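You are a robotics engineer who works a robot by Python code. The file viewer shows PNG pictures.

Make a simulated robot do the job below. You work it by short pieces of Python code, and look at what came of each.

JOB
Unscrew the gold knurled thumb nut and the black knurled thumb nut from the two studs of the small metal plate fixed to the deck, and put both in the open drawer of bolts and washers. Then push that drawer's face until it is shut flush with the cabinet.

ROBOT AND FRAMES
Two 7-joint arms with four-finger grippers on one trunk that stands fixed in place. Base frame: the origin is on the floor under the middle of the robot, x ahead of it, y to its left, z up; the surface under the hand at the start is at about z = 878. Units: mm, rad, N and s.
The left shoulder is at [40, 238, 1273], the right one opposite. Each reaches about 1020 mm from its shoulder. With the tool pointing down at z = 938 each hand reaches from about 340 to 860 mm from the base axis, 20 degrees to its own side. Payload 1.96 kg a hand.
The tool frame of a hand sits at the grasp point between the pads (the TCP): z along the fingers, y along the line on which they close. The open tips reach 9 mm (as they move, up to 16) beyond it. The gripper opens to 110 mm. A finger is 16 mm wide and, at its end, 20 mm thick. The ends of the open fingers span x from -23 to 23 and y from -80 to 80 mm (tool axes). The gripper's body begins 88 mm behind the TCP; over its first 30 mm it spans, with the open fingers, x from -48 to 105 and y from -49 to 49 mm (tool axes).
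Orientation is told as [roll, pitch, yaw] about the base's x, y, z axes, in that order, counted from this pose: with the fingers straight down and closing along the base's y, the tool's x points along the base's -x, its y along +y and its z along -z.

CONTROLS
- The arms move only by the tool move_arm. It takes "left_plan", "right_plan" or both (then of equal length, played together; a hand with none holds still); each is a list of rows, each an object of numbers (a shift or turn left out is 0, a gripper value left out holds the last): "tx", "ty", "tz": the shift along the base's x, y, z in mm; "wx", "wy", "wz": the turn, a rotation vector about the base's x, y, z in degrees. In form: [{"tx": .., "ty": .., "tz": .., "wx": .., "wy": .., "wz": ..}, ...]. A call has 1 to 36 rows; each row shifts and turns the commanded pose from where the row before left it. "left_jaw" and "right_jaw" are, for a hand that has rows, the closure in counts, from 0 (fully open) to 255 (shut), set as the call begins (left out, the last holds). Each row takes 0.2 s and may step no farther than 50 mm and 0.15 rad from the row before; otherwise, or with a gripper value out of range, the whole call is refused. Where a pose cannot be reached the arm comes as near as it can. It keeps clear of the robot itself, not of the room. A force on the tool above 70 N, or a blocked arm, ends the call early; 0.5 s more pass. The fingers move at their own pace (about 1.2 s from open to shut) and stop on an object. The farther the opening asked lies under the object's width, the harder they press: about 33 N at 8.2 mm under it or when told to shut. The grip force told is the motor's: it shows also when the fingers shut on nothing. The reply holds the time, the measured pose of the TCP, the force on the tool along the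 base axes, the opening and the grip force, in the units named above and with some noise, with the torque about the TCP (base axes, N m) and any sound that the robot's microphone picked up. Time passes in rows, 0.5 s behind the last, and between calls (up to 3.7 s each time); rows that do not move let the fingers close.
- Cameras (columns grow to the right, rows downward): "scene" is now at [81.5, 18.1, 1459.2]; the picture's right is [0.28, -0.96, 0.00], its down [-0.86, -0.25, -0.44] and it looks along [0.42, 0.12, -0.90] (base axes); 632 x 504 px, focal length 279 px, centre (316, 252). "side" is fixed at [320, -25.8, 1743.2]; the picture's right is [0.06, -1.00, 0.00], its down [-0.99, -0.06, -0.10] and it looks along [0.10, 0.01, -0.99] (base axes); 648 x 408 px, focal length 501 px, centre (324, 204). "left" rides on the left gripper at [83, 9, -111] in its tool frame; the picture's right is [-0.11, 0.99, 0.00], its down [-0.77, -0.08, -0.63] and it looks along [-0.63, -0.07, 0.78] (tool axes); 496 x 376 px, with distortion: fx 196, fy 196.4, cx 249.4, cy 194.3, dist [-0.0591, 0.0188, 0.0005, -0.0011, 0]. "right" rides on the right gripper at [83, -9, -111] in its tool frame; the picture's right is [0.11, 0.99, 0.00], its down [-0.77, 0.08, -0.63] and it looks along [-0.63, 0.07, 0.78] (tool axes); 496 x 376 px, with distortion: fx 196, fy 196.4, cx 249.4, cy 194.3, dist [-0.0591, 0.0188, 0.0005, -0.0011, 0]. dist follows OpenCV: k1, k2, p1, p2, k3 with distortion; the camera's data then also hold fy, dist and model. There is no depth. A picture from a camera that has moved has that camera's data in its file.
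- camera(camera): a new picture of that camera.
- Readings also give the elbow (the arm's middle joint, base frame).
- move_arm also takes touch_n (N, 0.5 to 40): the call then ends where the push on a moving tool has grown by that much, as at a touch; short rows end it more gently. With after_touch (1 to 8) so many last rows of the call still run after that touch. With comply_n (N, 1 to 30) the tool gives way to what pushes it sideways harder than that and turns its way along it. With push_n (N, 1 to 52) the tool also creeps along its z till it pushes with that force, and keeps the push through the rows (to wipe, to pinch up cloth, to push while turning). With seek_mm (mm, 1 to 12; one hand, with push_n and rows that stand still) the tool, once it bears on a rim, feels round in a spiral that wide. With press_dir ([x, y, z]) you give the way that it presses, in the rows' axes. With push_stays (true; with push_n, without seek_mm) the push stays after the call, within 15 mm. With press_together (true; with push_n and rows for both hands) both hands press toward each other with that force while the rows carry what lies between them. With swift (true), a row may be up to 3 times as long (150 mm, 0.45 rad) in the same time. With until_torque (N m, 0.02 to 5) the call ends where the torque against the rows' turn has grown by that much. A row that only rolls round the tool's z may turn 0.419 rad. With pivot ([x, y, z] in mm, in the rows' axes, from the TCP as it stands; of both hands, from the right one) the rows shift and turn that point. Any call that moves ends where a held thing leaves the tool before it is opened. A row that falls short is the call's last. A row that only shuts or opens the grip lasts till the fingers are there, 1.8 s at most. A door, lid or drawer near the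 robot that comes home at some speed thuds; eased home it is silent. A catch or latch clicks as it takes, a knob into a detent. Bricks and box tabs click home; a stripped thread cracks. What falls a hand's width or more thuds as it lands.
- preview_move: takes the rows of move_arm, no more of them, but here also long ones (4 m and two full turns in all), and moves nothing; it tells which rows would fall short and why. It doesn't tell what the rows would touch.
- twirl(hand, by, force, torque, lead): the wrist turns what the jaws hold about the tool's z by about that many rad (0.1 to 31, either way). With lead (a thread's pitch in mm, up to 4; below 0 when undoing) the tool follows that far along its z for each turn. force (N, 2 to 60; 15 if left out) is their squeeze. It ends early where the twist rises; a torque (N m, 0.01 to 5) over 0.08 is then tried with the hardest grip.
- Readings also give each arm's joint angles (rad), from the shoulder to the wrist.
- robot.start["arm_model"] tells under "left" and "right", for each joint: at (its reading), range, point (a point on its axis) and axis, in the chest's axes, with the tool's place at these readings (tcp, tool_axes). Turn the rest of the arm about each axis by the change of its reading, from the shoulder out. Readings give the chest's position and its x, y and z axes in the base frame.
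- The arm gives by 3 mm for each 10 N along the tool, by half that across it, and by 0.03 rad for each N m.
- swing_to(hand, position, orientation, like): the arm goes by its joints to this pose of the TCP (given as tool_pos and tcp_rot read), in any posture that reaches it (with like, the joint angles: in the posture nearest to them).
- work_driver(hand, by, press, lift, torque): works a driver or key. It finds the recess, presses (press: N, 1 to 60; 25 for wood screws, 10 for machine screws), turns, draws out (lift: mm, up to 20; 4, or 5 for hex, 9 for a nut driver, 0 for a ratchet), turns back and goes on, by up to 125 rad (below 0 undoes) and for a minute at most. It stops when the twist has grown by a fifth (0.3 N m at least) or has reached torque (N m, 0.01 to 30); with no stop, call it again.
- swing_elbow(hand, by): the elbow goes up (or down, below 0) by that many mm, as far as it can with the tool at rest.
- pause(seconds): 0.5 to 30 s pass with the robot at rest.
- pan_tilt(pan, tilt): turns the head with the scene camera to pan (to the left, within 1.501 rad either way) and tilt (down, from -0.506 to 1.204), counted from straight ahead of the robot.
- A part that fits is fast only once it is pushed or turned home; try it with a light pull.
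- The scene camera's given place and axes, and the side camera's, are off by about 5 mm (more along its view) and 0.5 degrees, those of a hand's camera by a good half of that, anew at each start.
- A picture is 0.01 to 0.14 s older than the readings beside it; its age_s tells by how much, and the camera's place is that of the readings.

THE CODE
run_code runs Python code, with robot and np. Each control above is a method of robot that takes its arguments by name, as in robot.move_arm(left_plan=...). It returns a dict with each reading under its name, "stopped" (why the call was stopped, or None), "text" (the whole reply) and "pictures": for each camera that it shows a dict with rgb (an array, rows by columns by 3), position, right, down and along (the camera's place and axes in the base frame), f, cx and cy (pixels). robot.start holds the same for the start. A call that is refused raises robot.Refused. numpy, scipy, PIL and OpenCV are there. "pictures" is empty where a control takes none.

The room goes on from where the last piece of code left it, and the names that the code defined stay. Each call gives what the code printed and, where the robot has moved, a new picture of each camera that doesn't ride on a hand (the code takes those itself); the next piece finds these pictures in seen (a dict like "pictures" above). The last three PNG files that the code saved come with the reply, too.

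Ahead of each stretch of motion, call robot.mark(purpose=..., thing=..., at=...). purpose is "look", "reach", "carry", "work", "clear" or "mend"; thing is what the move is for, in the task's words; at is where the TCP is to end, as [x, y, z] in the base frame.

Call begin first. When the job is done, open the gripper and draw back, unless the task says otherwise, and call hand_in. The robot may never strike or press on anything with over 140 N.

Request:
begin()

```text
The code runs in /workdir/runs/start0.
time: 0.0
left_tool_pos: [463.5, 252.6, 1062.4]
left_tcp_rot: [0.0, 0.001, 0.159]
left_force: [-0.9, -0.8, -0.1]
left_moment: [-0.01, -0.02, 0.01]
left_grip_width: 110.1
left_grip_force: 0.0
left_joint angles: [1.499, 0.92, -1.428, 2.201, -2.243, 2.049, -2.393]
left_elbow: [332.1, 569.3, 1256.6]
right_tool_pos: [658.1, -189.6, 1006.4]
right_tcp_rot: [0.001, 0.0, 0.156]
right_force: [-0.1, 0.4, 0.6]
right_moment: [-0.01, -0.01, 0.02]
right_grip_width: 110.0
right_grip_force: 0.0
right_joint angles: [1.403, 0.56, -1.396, 1.513, 2.096, -2.019, 1.452]
right_elbow: [426.8, -447.9, 1212.7]
chest position: [0.9, 0.1, 1273.3]
chest axes: [[1.0, 0.0, 0.0], [0.0, 1.0, 0.0], [0.0, 0.0, 1.0]]
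head pan, tilt: [0.286, 1.117]
at 0 s; pictures: scene, side
```

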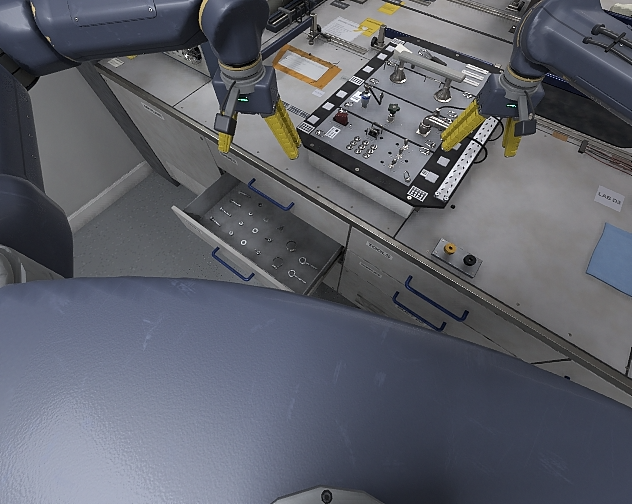

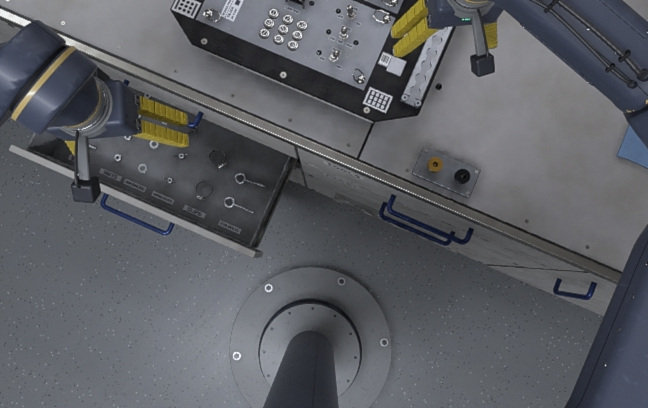

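```python
from PIL import Image
import cv2, json
print(robot.start.keys())
print(robot.start['arm_model'])
P=robot.start['pictures']
for k,v in P.items(): print(k,{a:b for a,b in v.items() if a!='rgb'})
def crop(pic,box,s,name):
    im=Image.fromarray(np.asarray(pic['rgb']).astype(np.uint8)).crop(box)
    im.resize((im.width*s,im.height*s),Image.BICUBIC).save(name)
crop(P['scene'],(160,150,500,350),4,'a.png')
crop(P['side'],(0,60,520,300),3,'b.png')
r=robot.camera(camera='right'); R0=r['pictures']['right']; print({a:b for a,b in R0.items() if a!='rgb'})
l=robot.camera(camera='left'); L0=l['pictures']['left']; print({a:b for a,b in L0.items() if a!='rgb'})
Image.fromarray(np.hstack([L0['rgb'],R0['rgb']])).resize((992*2,376*2),Image.BICUBIC).save('c.png')
```

```text
dict_keys(['stopped', 'text', 'time', 'left_tool_pos', 'left_tcp_rot', 'left_force', 'left_moment', 'left_grip_width', 'left_grip_force', 'left_joint angles', 'left_elbow', 'right_tool_pos', 'right_tcp_rot', 'right_force', 'right_moment', 'right_grip_width', 'right_grip_force', 'right_joint angles', 'right_elbow', 'chest position', 'chest axes', 'head pan, tilt', 'pictures', 'arm_model'])
{'left': {'at': [1.49854, 0.91892, -1.42698, 2.20121, -2.2431, 2.04954, -2.39197], 'range': [[-1.15192, 2.96706], [-0.40143, 2.56563], [-2.56563, 2.56563], [0.03491, 2.51327], [-2.86234, 2.86234], [-2.86234, 2.86234], [-3.00197, 3.00197]], 'point': [[40.0, 161.1, 0.0], [40.0, 238.3, 0.0], [120.3, 343.9, -5.8], [334.0, 570.2, -16.5], [397.1, 475.0, -5.5], [463.8, 252.2, 16.8], [463.7, 252.2, -38.2]], 'axis': [[0.0, -1.0, 0.0], [0.0721, 0.0, 0.9974], [-0.605, -0.795, 0.0438], [0.0423, -0.087, -0.9953], [-0.2855, 0.9536, -0.0955], [0.483, 0.7191, 0.4995], [0.0007, 0.0004, 1.0]], 'slides': [False, False, False, False, False, False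, False], 'tcp': [463.6, 252.1, -211.0], 'tool_axes': [[-0.9875, -0.1577, 0.0008], [-0.1577, 0.9875, -0.0003], [-0.0007, -0.0004, -1.0]]}, 'right': {'at': [1.40272, 0.56008, -1.39591, 1.51355, 2.09579, -2.02004, 1.45194], 'range': [[-1.15192, 2.96706], [-0.40143, 2.56563], [-2.56563, 2.56563], [0.03491, 2.51327], [-2.86234, 2.86234], [-2.86234, 2.86234], [-3.00197, 3.00197]], 'point': [[40.0, -161.1, 0.0], [40.0, -238.3, 0.0], [150.9, -308.8, -18.8], [427.7, -445.8, -60.0], [519.2, -376.7, -56.5], [657.5, -189.3, -38.8], [657.5, -189.3, -93.8]], 'axis': [[0.0, -1.0, 0.0], [-0.1673, 0.0, -0.9859], [0.8353, -0.5312, -0.1418], [0.0737, -0.1473, 0.9863], [0.5918, 0.8025, 0.0757], [0.8655, 0.0322, -0.4999], [0.0003, 0.0, -1.0]], 'slides': [False, False, False, False, False, False, False], 'tcp': [657.5, -189.3, -266.7], 'tool_axes': [[-0.9879, -0.1554, -0.0003], [-0.1554, 0.9879, 0.0], [0.0003, 0.0, -1.0]]}}
scene {'position': array([  81.5,   18.1, 1459.2]), 'right': array([ 0.2821, -0.9594,  0.    ]), 'down': array([-0.862 , -0.2535, -0.439 ]), 'along': array([ 0.4211,  0.1238, -0.8985]), 'f': 279.0, 'cx': 316.0, 'cy': 252.0, 'age_s': 0.023}
right {'position': array([ 576.4, -211.4, 1116.9]), 'right': array([-2.613e-01,  9.653e-01, -2.000e-04]), 'down': array([0.7502, 0.2032, 0.6291]), 'along': array([ 0.6073,  0.1643, -0.7773]), 'f': 196.0, 'cx': 249.4, 'cy': 194.3, 'fy': 196.4, 'dist': array([-0.0591,  0.0188,  0.0005, -0.0011,  0.    ]), 'model': 'radial', 'age_s': 0.039}
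left {'position': array([ 380. ,  248.7, 1174.4]), 'right': array([-0.0507,  0.9987, -0.0019]), 'down': array([0.7771, 0.0406, 0.6281]), 'along': array([ 0.6274,  0.0304, -0.7781]), 'f': 196.0, 'cx': 249.4, 'cy': 194.3, 'fy': 196.4, 'dist': array([-0.0591,  0.0188,  0.0005, -0.0011,  0.    ]), 'model': 'radial', 'age_s': 0.022}
side {'position': array([ 320. ,  -25.8, 1743.2]), 'right': array([ 0.0597, -0.9982,  0.    ]), 'down': array([-0.993 , -0.0594, -0.1017]), 'along': array([ 0.1015,  0.0061, -0.9948]), 'f': 501.4, 'cx': 324.0, 'cy': 204.0, 'age_s': 0.022}
{'position': array([ 576.4, -211.4, 1116.9]), 'right': array([-2.613e-01,  9.653e-01, -2.000e-04]), 'down': array([0.7502, 0.2032, 0.6291]), 'along': array([ 0.6073,  0.1643, -0.7773]), 'f': 196.0, 'cx': 249.4, 'cy': 194.3, 'fy': 196.4, 'dist': array([-0.0591,  0.0188,  0.0005, -0.0011,  0.    ]), 'model': 'radial', 'age_s': 0.039}
{'position': array([ 380. ,  248.7, 1174.4]), 'right': array([-0.0507,  0.9987, -0.0019]), 'down': array([0.7771, 0.0406, 0.6281]), 'along': array([ 0.6274,  0.0304, -0.7781]), 'f': 196.0, 'cx': 249.4, 'cy': 194.3, 'fy': 196.4, 'dist': array([-0.0591,  0.0188,  0.0005, -0.0011,  0.    ]), 'model': 'radial', 'age_s': 0.022}
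at 0 s; pictures: a.png, b.png, c.png
```

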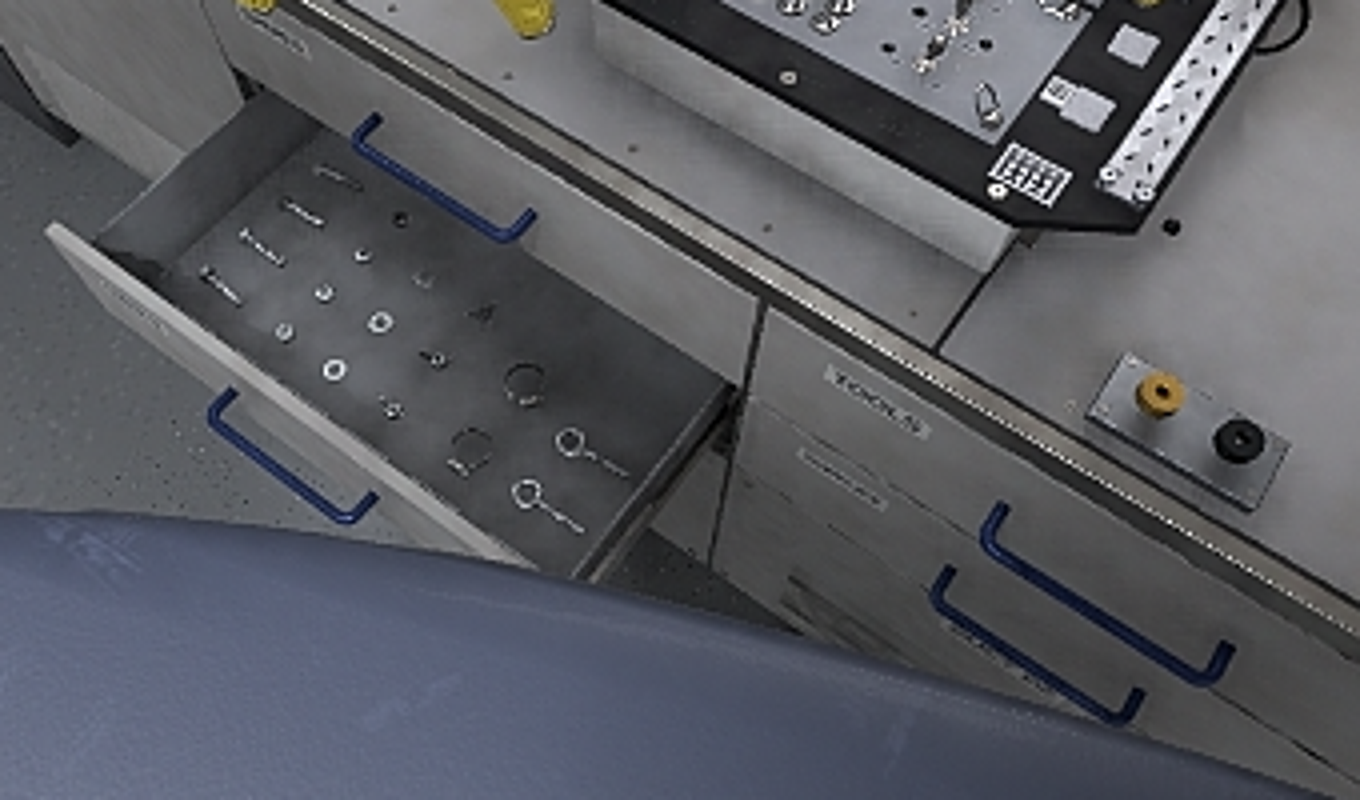

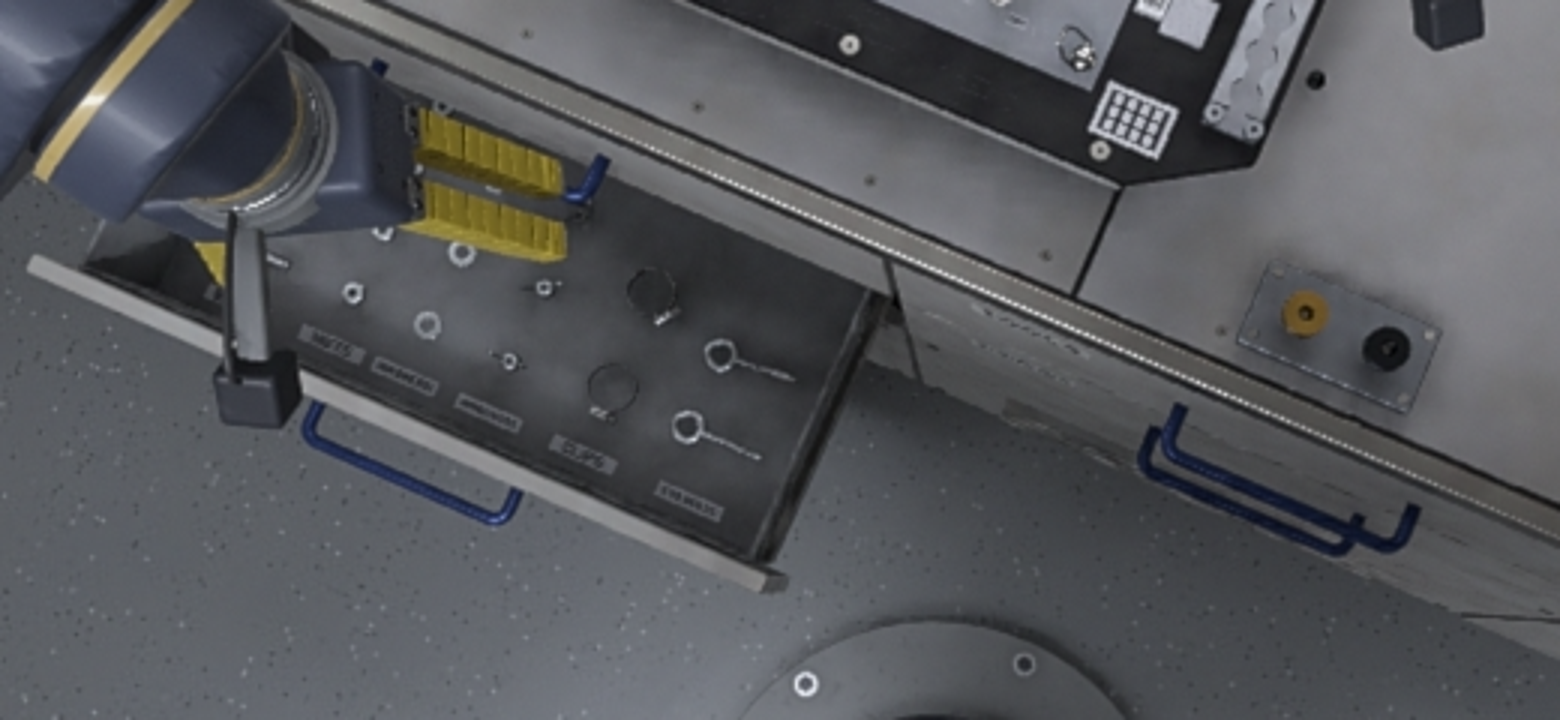

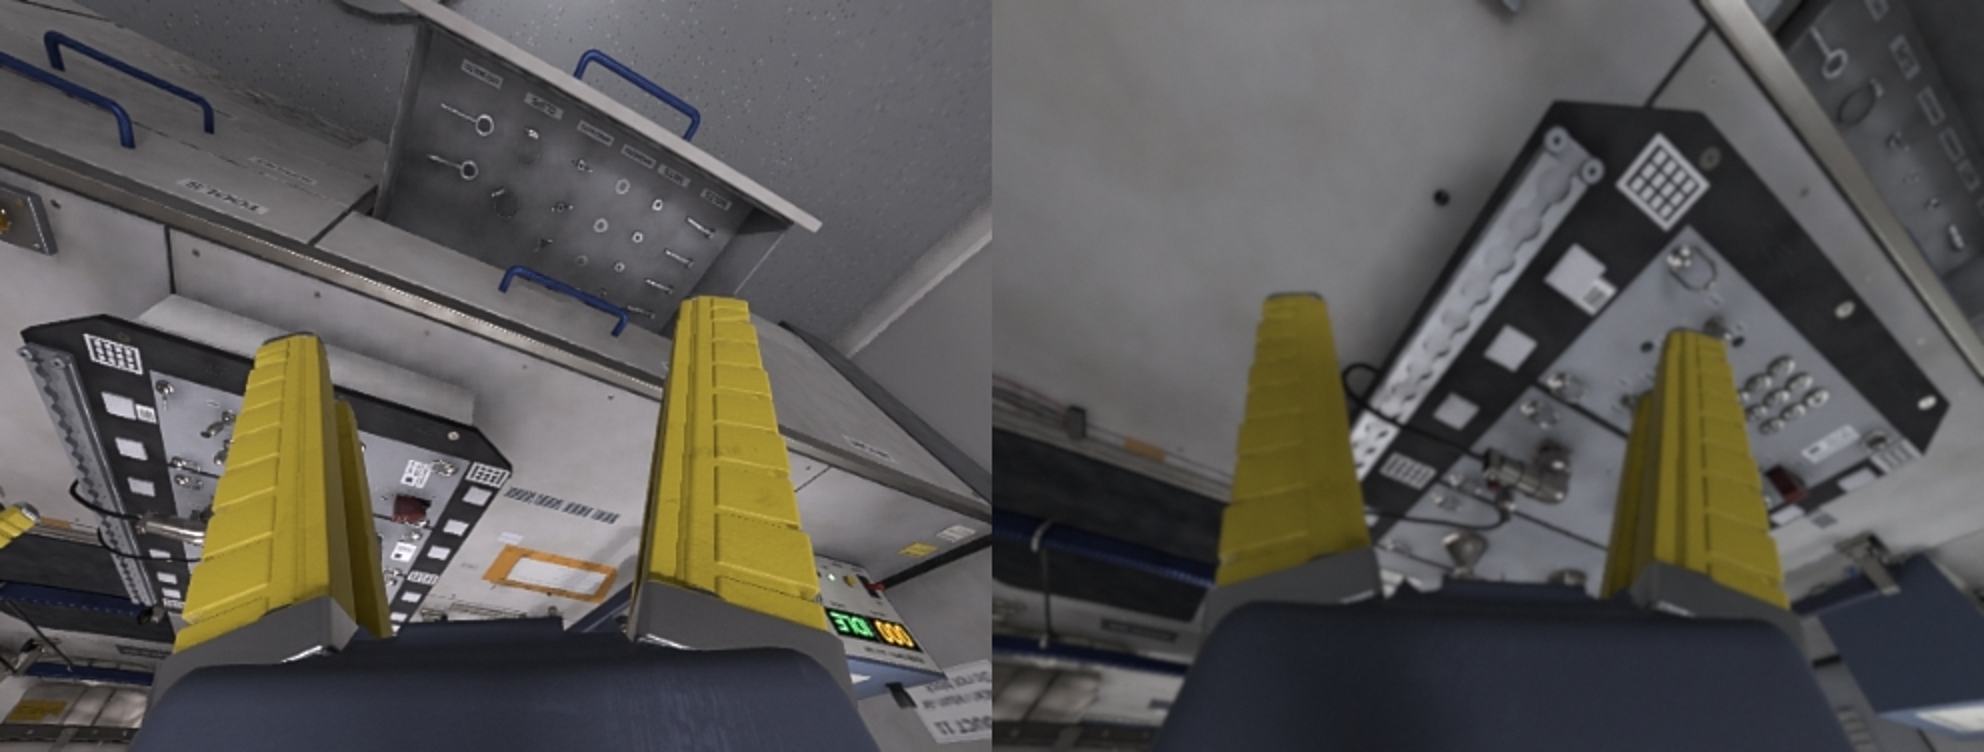

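```python
def ray(pic,u,v):
    if 'dist' in pic:
        K=np.array([[pic['f'],0,pic['cx']],[0,pic['fy'],pic['cy']],[0,0,1]])
        x,y=cv2.undistortPoints(np.array([[[u,v]]],float),K,np.array(pic['dist']))[0,0]
    else:
        x=(u-pic['cx'])/pic['f']; y=(v-pic['cy'])/pic['f']
    d=np.array(pic['along'])+x*np.array(pic['right'])+y*np.array(pic['down'])
    return np.array(pic['position'],float),d/np.linalg.norm(d)
def tri(*obs):
    A=np.zeros((3,3));b=np.zeros(3);rs=[ray(*o) for o in obs]
    for o,d in rs:
        M=np.eye(3)-np.outer(d,d);A+=M;b+=M@o
    p=np.linalg.solve(A,b)
    return p.round(1),[round(float(np.linalg.norm(np.cross(p-o,d))),1) for o,d in rs]
def onz(pic,u,v,z):
    o,d=ray(pic,u,v); return (o+d*(z-o[2])/d[2]).round(1)
def proj(pic,p):
    q=np.array(p,float)-pic['position']; c=np.array([q@pic['right'],q@pic['down'],q@pic['along']])
    if 'dist' in pic:
        K=np.array([[pic['f'],0,pic['cx']],[0,pic['fy'],pic['cy']],[0,0,1]])
        return cv2.projectPoints(c[None,None],np.zeros(3),np.zeros(3),K,np.array(pic['dist']))[0][0,0]
    return np.array([pic['cx']+pic['f']*c[0]/c[2],pic['cy']+pic['f']*c[1]/c[2]])
S=P['scene'];D=P['side']
sa=lambda x,y:(S,160+x/4,150+y/4)
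sb=lambda x,y:(D,x/3,60+y/3)
lc=lambda x,y:(L0,x/2,y/2)
rc=lambda x,y:(R0,(x-992)/2,y/2)
print('gold',tri(sa(1162,391),sb(1306,313)))
print('black',tri(sa(1241,440),sb(1388,348)))
print('plate corners',tri(sa(1126,350),sb(1272,260)),tri(sa(1087,412),sb(1239,342)),tri(sa(1293,441),sb(1442,328)),tri(sa(1257,507),sb(1409,411)))
print('eyebolt1',tri(sa(570,441),sb(720,354),lc(469,170)))
print('eyebolt2',tri(sa(527,493),sb(688,427),lc(485,125)))
print('washer1',tri(sa(380,322),sb(461,252),lc(600,226)))
print('washer2',tri(sa(334,369),sb(427,325),lc(622,186)))
print('nut',tri(sa(284,331),sb(353,293),lc(657,205)))
print('face left top corner',tri(sa(50,228),sb(32,263),lc(819,227)))
print('handle open drawer', tri(sa(212,412),sb(308,436),lc(695,109)),tri(sa(350,519),sb(502,520),lc(592,53)))
print('handle upper drawer', tri(sa(508,238),sb(585,200),lc(513,269)),tri(sa(357,140),lc(626,316)))
print('seam', tri(sa(937,350),sb(1077,295),lc(167,227)))
print('upper face corner', tri(sa(762,300),sb(887,258),lc(312,245)))
print('screw',tri(sa(914,314),sb(1046,255),lc(196,253)),tri(sa(767,228),sb(870,180),lc(317,295),rc(1803,191)))
print('hole',tri(sa(1172,227),sb(1316,79),rc(1441,197)))
print('board corner',tri(sa(1138,230),sb(1254,163),rc(1553,101),lc(20,332)))
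crop(S,(425,228,490,285),14,'a.png')
crop(D,(405,140,490,205),12,'b.png')
crop(L0,(160,0,440,190),5,'c.png')
```

```text
gold (array([ 504.9, -229.1,  797.6]), [1.3, 1.3])
black (array([ 486.3, -283.5,  792.2]), [1.4, 1.4])
plate corners (array([ 542.2, -209.5,  779. ]), [1.2, 1.2]) (array([ 487.6, -190.1,  776.3]), [0.5, 0.5]) (array([ 503.5, -322.3,  779. ]), [2.1, 2.1]) (array([ 448.3, -302. ,  778.6]), [1.4, 1.4])
eyebolt1 (array([505.8, 203. , 444.2]), [3.8, 3.3, 3.0])
eyebolt2 (array([440.4, 226.7, 444.1]), [4.2, 2.6, 4.0])
washer1 (array([587.6, 443.4, 428.6]), [4.6, 2.0, 2.8])
washer2 (array([517.6, 465.2, 436. ]), [4.8, 2.0, 4.7])
nut (array([541.9, 531.1, 442.8]), [5.4, 0.8, 5.3])
face left top corner (array([523.8, 725.6, 582.5]), [8.2, 3.7, 8.9])
handle open drawer (array([400.3, 508.4, 546.3]), [5.7, 7.3, 7.8]) (array([347.8, 362.4, 508.2]), [7.2, 2.7, 8.8])
handle upper drawer (array([588.4, 276.1, 651.4]), [3.6, 2.2, 1.9]) (array([670.6, 460.2, 621.5]), [5.5, 5.5])
seam (array([511.8, -84.9, 770.1]), [1.6, 2.4, 0.9])
upper face corner (array([538.2,  44.3, 734.3]), [1.1, 1.1, 0.5])
screw (array([536.6, -63.8, 771.8]), [2.7, 3.1, 1.3]) (array([577.9,  55.1, 774.2]), [3.3, 4.0, 1.6, 2.9])
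hole (array([ 663. , -233.1,  774.6]), [3.3, 4.1, 3.2])
board corner (array([ 575.8, -178.9,  872.8]), [5.4, 3.1, 0.6, 3.2])
at 0 s; pictures: a.png, b.png, c.png
```

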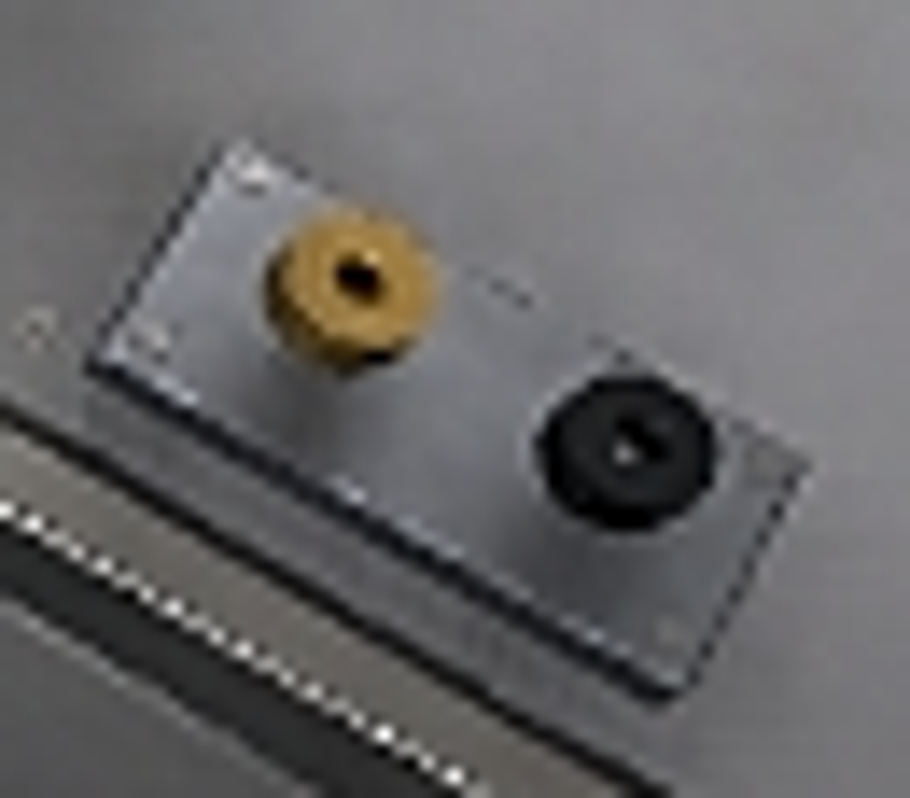

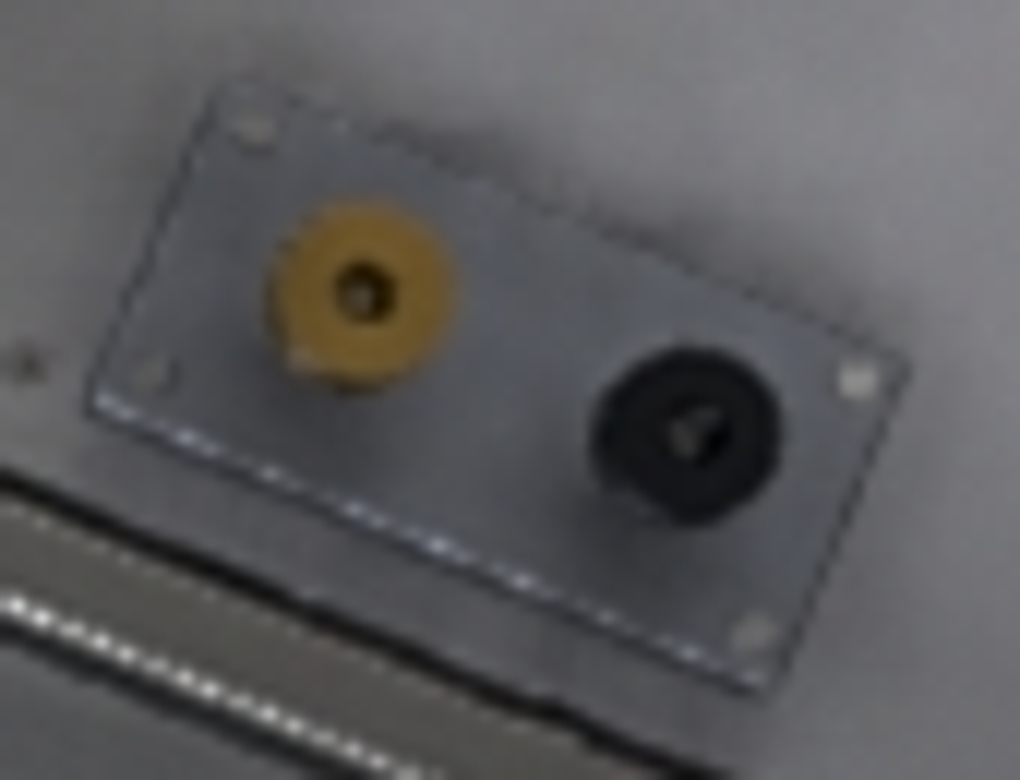

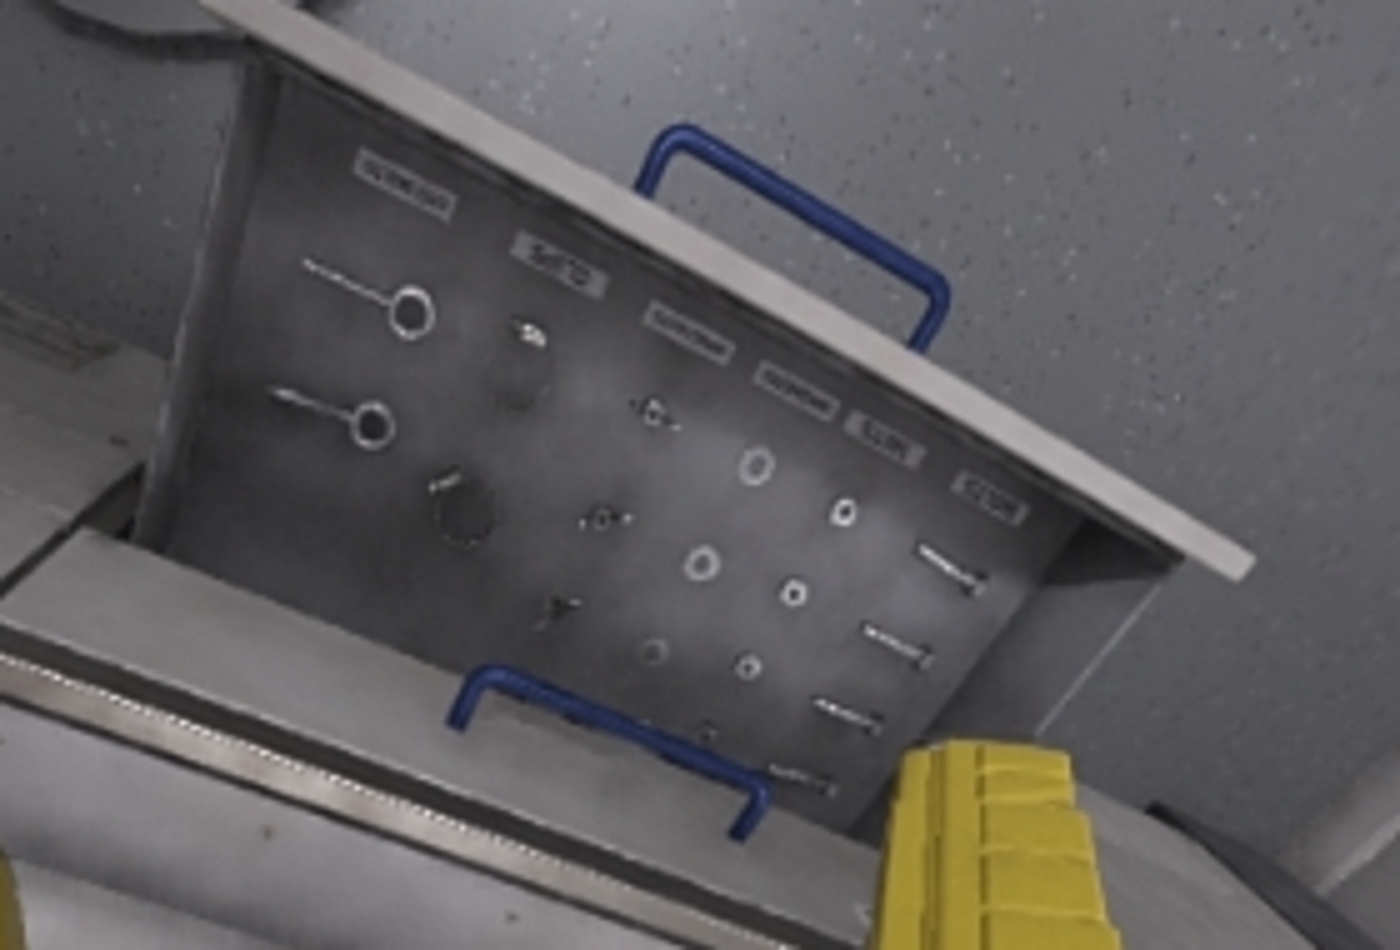

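```python
from scipy.spatial.transform import Rotation as Rot, Slerp
from scipy.interpolate import PchipInterpolator
e1=onz(D,*sb(340,0)[1:],772); e2=onz(D,*sb(1560,525)[1:],772)
print(e1,e2,np.degrees(np.arctan2(e1[0]-e2[0],e1[1]-e2[1])))
for z in (570,582):
    print('face',onz(*sb(28,270),z),onz(*sb(764,592),z),onz(*sb(772,574),z))
print('chamfer',onz(*sb(1122,185),875),onz(*sb(1254,163),875))
def RR(rpy): return Rot.from_euler('xyz',rpy)
def mkrows(ps,Rs):
    rows=[]
    for i in range(1,len(ps)):
        d=ps[i]-ps[i-1]; w=np.degrees((Rs[i]*Rs[i-1].inv()).as_rotvec())
        rows.append(dict(tx=float(d[0]),ty=float(d[1]),tz=float(d[2]),wx=float(w[0]),wy=float(w[1]),wz=float(w[2])))
    return rows
def path(pts,rots,n,ret=False):
    pts=np.array(pts,float); Rs=Rot.concatenate([r if isinstance(r,Rot) else RR(r) for r in rots])
    seg=[max(np.linalg.norm(pts[i+1]-pts[i]),330*(Rs[i+1]*Rs[i].inv()).magnitude(),1e-3) for i in range(len(pts)-1)]
    s=np.r_[0,np.cumsum(seg)]; s/=s[-1]
    t=(np.arange(n)+.5)/n; v=np.minimum(1,np.minimum(t,1-t)/0.22); v=np.sin(v*np.pi/2)
    u=np.clip(np.r_[0,np.cumsum(v)]/v.sum(),0,1)
    ps=PchipInterpolator(s,pts)(u); rs=Slerp(s,Rs)(u)
    return (mkrows(ps,rs),ps,rs) if ret else mkrows(ps,rs)
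st=robot.start
Lp,Lr=np.array(st['left_tool_pos']),st['left_tcp_rot']; Rp,Rr=np.array(st['right_tool_pos']),st['right_tcp_rot']
lrows=path([Lp,[485,-60,990],[503,-229,865]],[Lr,[0,0,.35],[0,0,.454]],20)
rrows=path([Rp,[590,-530,1040]],[Rr,[0,0,-0.2]],12)+[{}]*8
print(robot.preview_move(left_plan=lrows,right_plan=rrows)['text'])
ex=[dict(tz=-70),dict(wz=90),dict(wz=-90,tx=-19,ty=-55),dict(wz=90),dict(tz=60,wz=-45),dict(tx=0,ty=560),dict(tz=-400)]
print(robot.preview_move(left_plan=lrows+ex,right_plan=rrows+[{}]*len(ex))['text'])
```

```text
[683.7 419.3 772. ] [ 381.5 -402.   772. ] 20.20125577392099
face [523.9 736.1 570. ] [305.6 135.  570. ] [319.8 129.8 570. ]
face [521.8 728.3 582. ] [305.7 133.3 582. ] [319.8 128.2 582. ]
chamfer [ 560.1 -100.1  875. ] [ 578.1 -177.3  875. ]
every row is in reach
left hand would fall short: row 24 (row 24: the arm would meet the robot's body; short by 2.0 mm and 1.518 rad; another posture of the arm reaches the last pose)
at 0 s; pictures: scene, side
```

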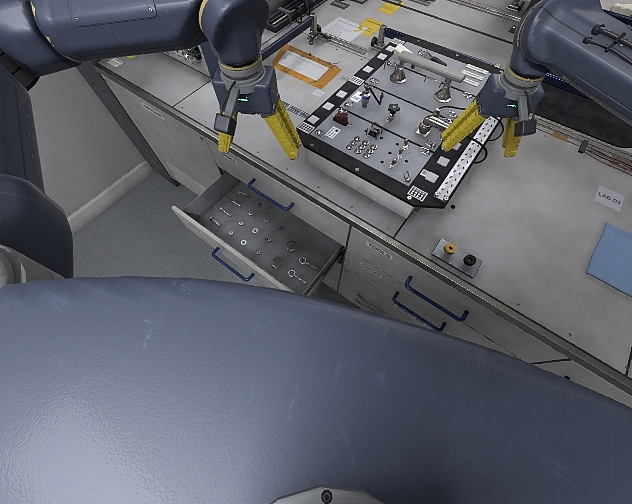

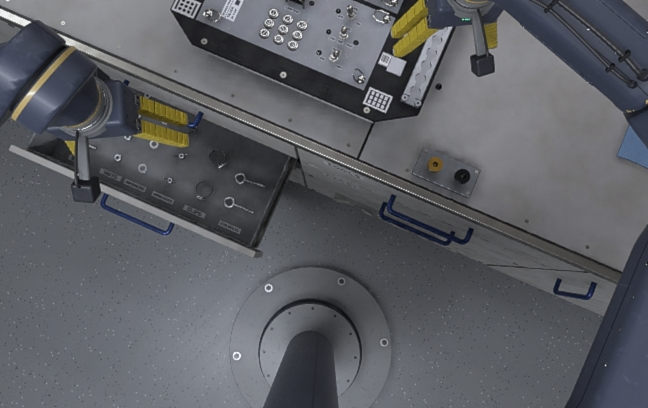

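```python
def pv(ex,rr=None,base=None):
    base=lrows if base is None else base
    rr=rrows if rr is None else rr
    L=base+ex
    r=robot.preview_move(left_plan=L,right_plan=(rr+[{}]*36)[:len(L)]); return r
r=pv([dict(tz=-70),dict(wz=90)]); print(r)
print('A',pv([dict(tx=-17,ty=-55),dict(tz=-70)]+[dict(wz=15)]*6)['text'])
print('B',pv([dict(tz=-70)]+[dict(tx=-17/5,ty=-55/5)]*10)['text'])
rr2=path([Rp,[500,-700,1100]],[Rr,[0,0,-0.2]],16)
print('C',pv([dict(tz=-70)]+[dict(tx=-17/5,ty=-55/5)]*10,rr2)['text'])
print('D',pv([dict(tx=-17,ty=-55),dict(tz=-70)]+[dict(wz=15)]*6,rr2)['text'])
print('E',pv([dict(wz=45,tx=-20,ty=500),dict(tz=-415)])['text'])
print('F',pv([dict(tx=-17/5,ty=-55/5)]*10)['text'])
```

```text
{'stopped': None, 'text': 'every row is in reach', 'every row is in reach': '', 'pictures': {}}
A left hand would fall short: row 22, 23, 24, 25, 26, 27, 28 (row 22: the arm would meet the robot's body; short by 10.0 mm and 0.0 rad; no clear posture reaches the last pose from here; it does with the tool turned by [-0.087, -0.244, 0.0] rad about the base axes)
B left hand would fall short: row 27, 28, 29, 30, 31 (row 27: the arm would meet the robot's body; short by 14.0 mm and 0.0 rad; no clear posture reaches the last pose from here; it does with the tool turned by [-0.471, -0.227, 0.0] rad about the base axes)
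C left hand would fall short: row 27, 28, 29, 30, 31 (row 27: the arm would meet the robot's body; short by 14.0 mm and 0.0 rad; no clear posture reaches the last pose from here; it does with the tool turned by [-0.471, -0.227, 0.0] rad about the base axes)
D left hand would fall short: row 22, 23, 24, 25, 26, 27, 28 (row 22: the arm would meet the robot's body; short by 10.0 mm and 0.0 rad; no clear posture reaches the last pose from here; it does with the tool turned by [-0.087, -0.244, 0.0] rad about the base axes)
E every row is in reach
F left hand would fall short: row 27, 28, 29, 30 (row 27: joint 2 at its end (1 is at the shoulder); short by 9.0 mm and 0.0 rad; no clear posture reaches the last pose from here; it does with the tool turned by [-0.227, -0.122, 0.0] rad about the base axes)
at 0 s; pictures: scene, side
```

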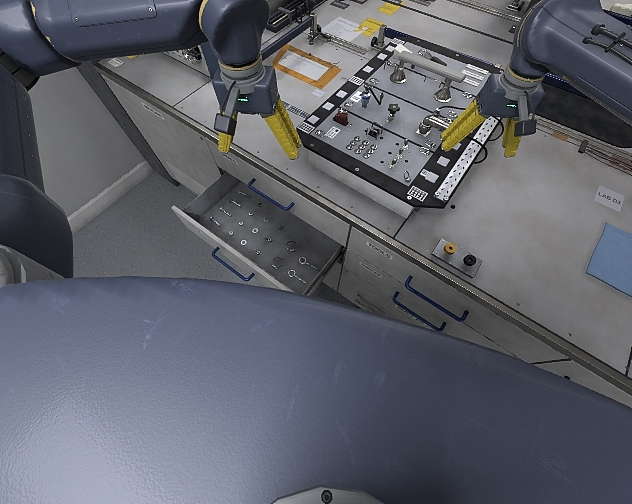

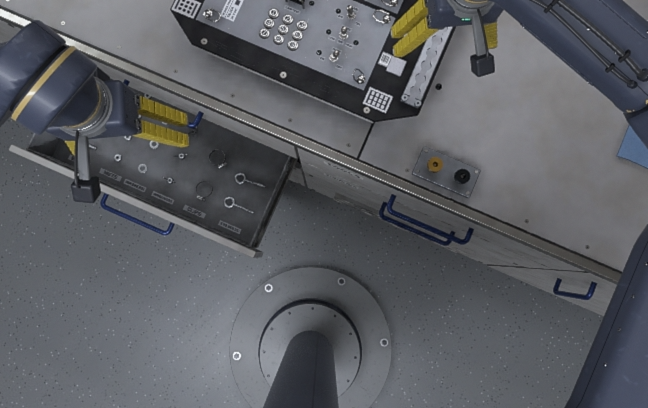

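```python
def show(r,h='left'):
    print('t',r.get('time'),'stop',r['stopped'],'pos',r[h+'_tool_pos'],'rot',r[h+'_tcp_rot'],'F',r[h+'_force'],'M',r[h+'_moment'],'w',r[h+'_grip_width'],'gf',r[h+'_grip_force'],'q',r[h+'_joint angles'])
robot.mark(purpose='reach',thing='gold knurled thumb nut',at=[503,-229,865])
r=robot.move_arm(left_plan=lrows,right_plan=rrows,left_jaw=145); print(r['text']); print(r['pictures'].keys())
L1=robot.camera(camera='left')['pictures']['left']
crop(L1,(0,0,496,376),3,'a.png')
print(proj(L1,[504.9,-229.1,797]),proj(L1,[486.3,-283.5,795]))
```

```text
time: 4.5
left_tool_pos: [502.2, -230.3, 865.9]
left_tcp_rot: [0.003, -0.001, 0.452]
left_force: [0.6, -0.1, 0.2]
left_moment: [-0.01, 0.01, 0.01]
left_grip_width: 48.4
left_grip_force: 2.7
left_joint angles: [1.237, -0.23, -1.623, 1.223, -2.445, 1.798, -1.775]
left_elbow: [440.0, 106.0, 1132.8]
right_tool_pos: [590.3, -529.6, 1039.6]
right_tcp_rot: [-0.005, -0.002, -0.201]
right_force: [-0.4, 1.0, -1.0]
right_moment: [-0.02, 0.01, -0.01]
right_grip_width: 110.0
right_grip_force: 0.1
right_joint angles: [1.391, 1.119, -1.319, 1.504, 2.162, -2.035, 1.253]
right_elbow: [259.2, -622.1, 1241.4]
left joints allow a turn about the tool's z of: [1.396, -4.887]
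right joints allow a turn about the tool's z of: [1.92, -4.712]
chest position: [0.9, 0.1, 1273.3]
chest axes: [[1.0, 0.0, 0.0], [0.0, 1.0, 0.0], [0.0, 0.0, 1.0]]
head pan, tilt: [0.286, 1.117]
dict_keys([])
[248.66866159 146.40051305] [198.76274942 108.76429366]
at 4 s; pictures: scene, side, a.png
```

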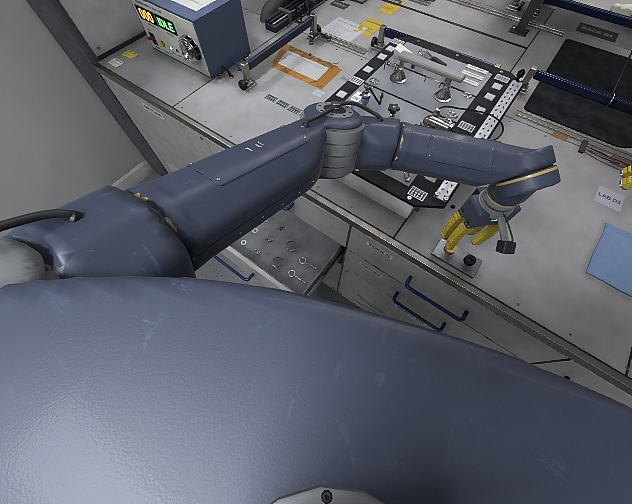

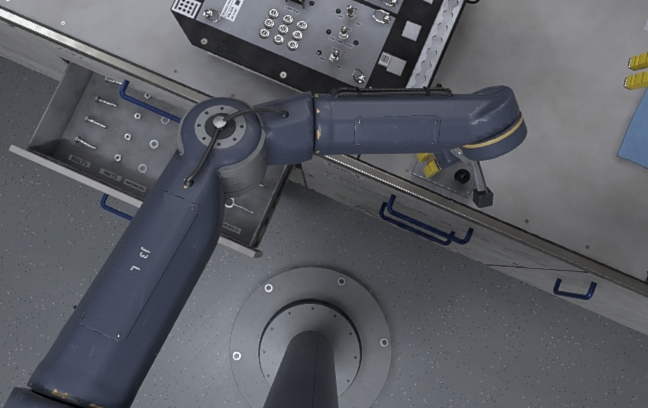

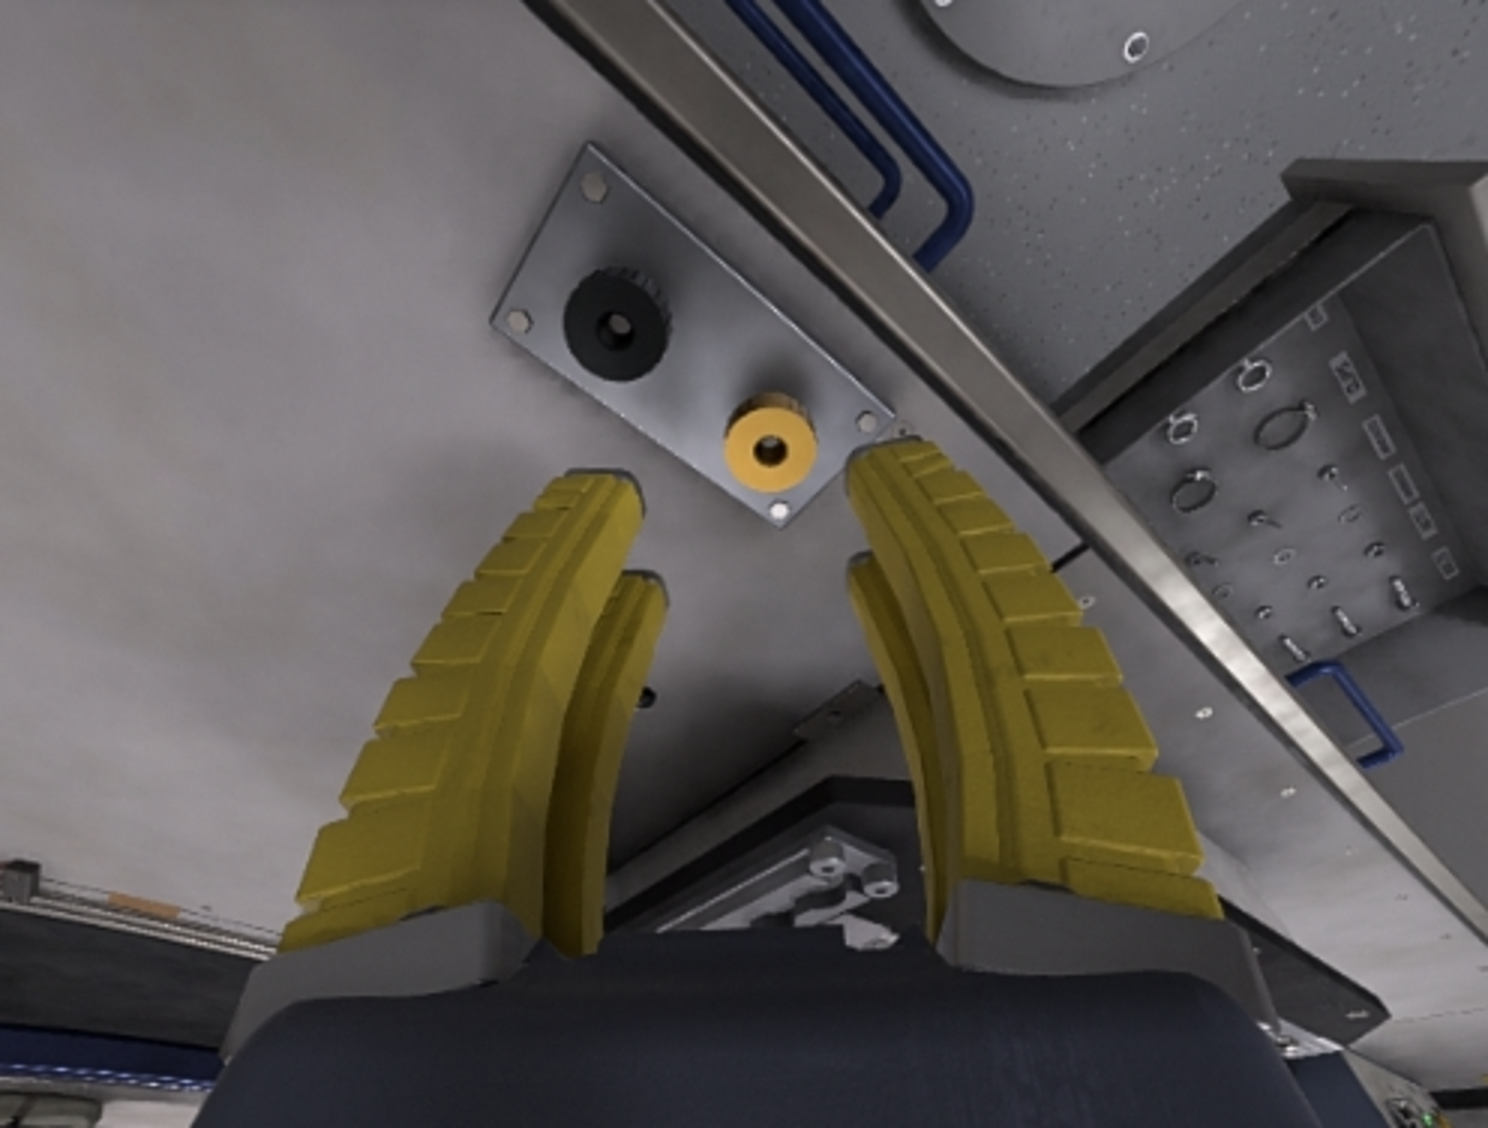

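```python
rL1=r
S1=seen['scene'];D1=seen['side']
crop(L1,(150,35,320,205),8,'a.png')
crop(L1,(340,40,496,280),6,'b.png')
crop(D1,(0,40,300,270),5,'c.png')
```

```text
at 4 s; pictures: a.png, b.png, c.png
```

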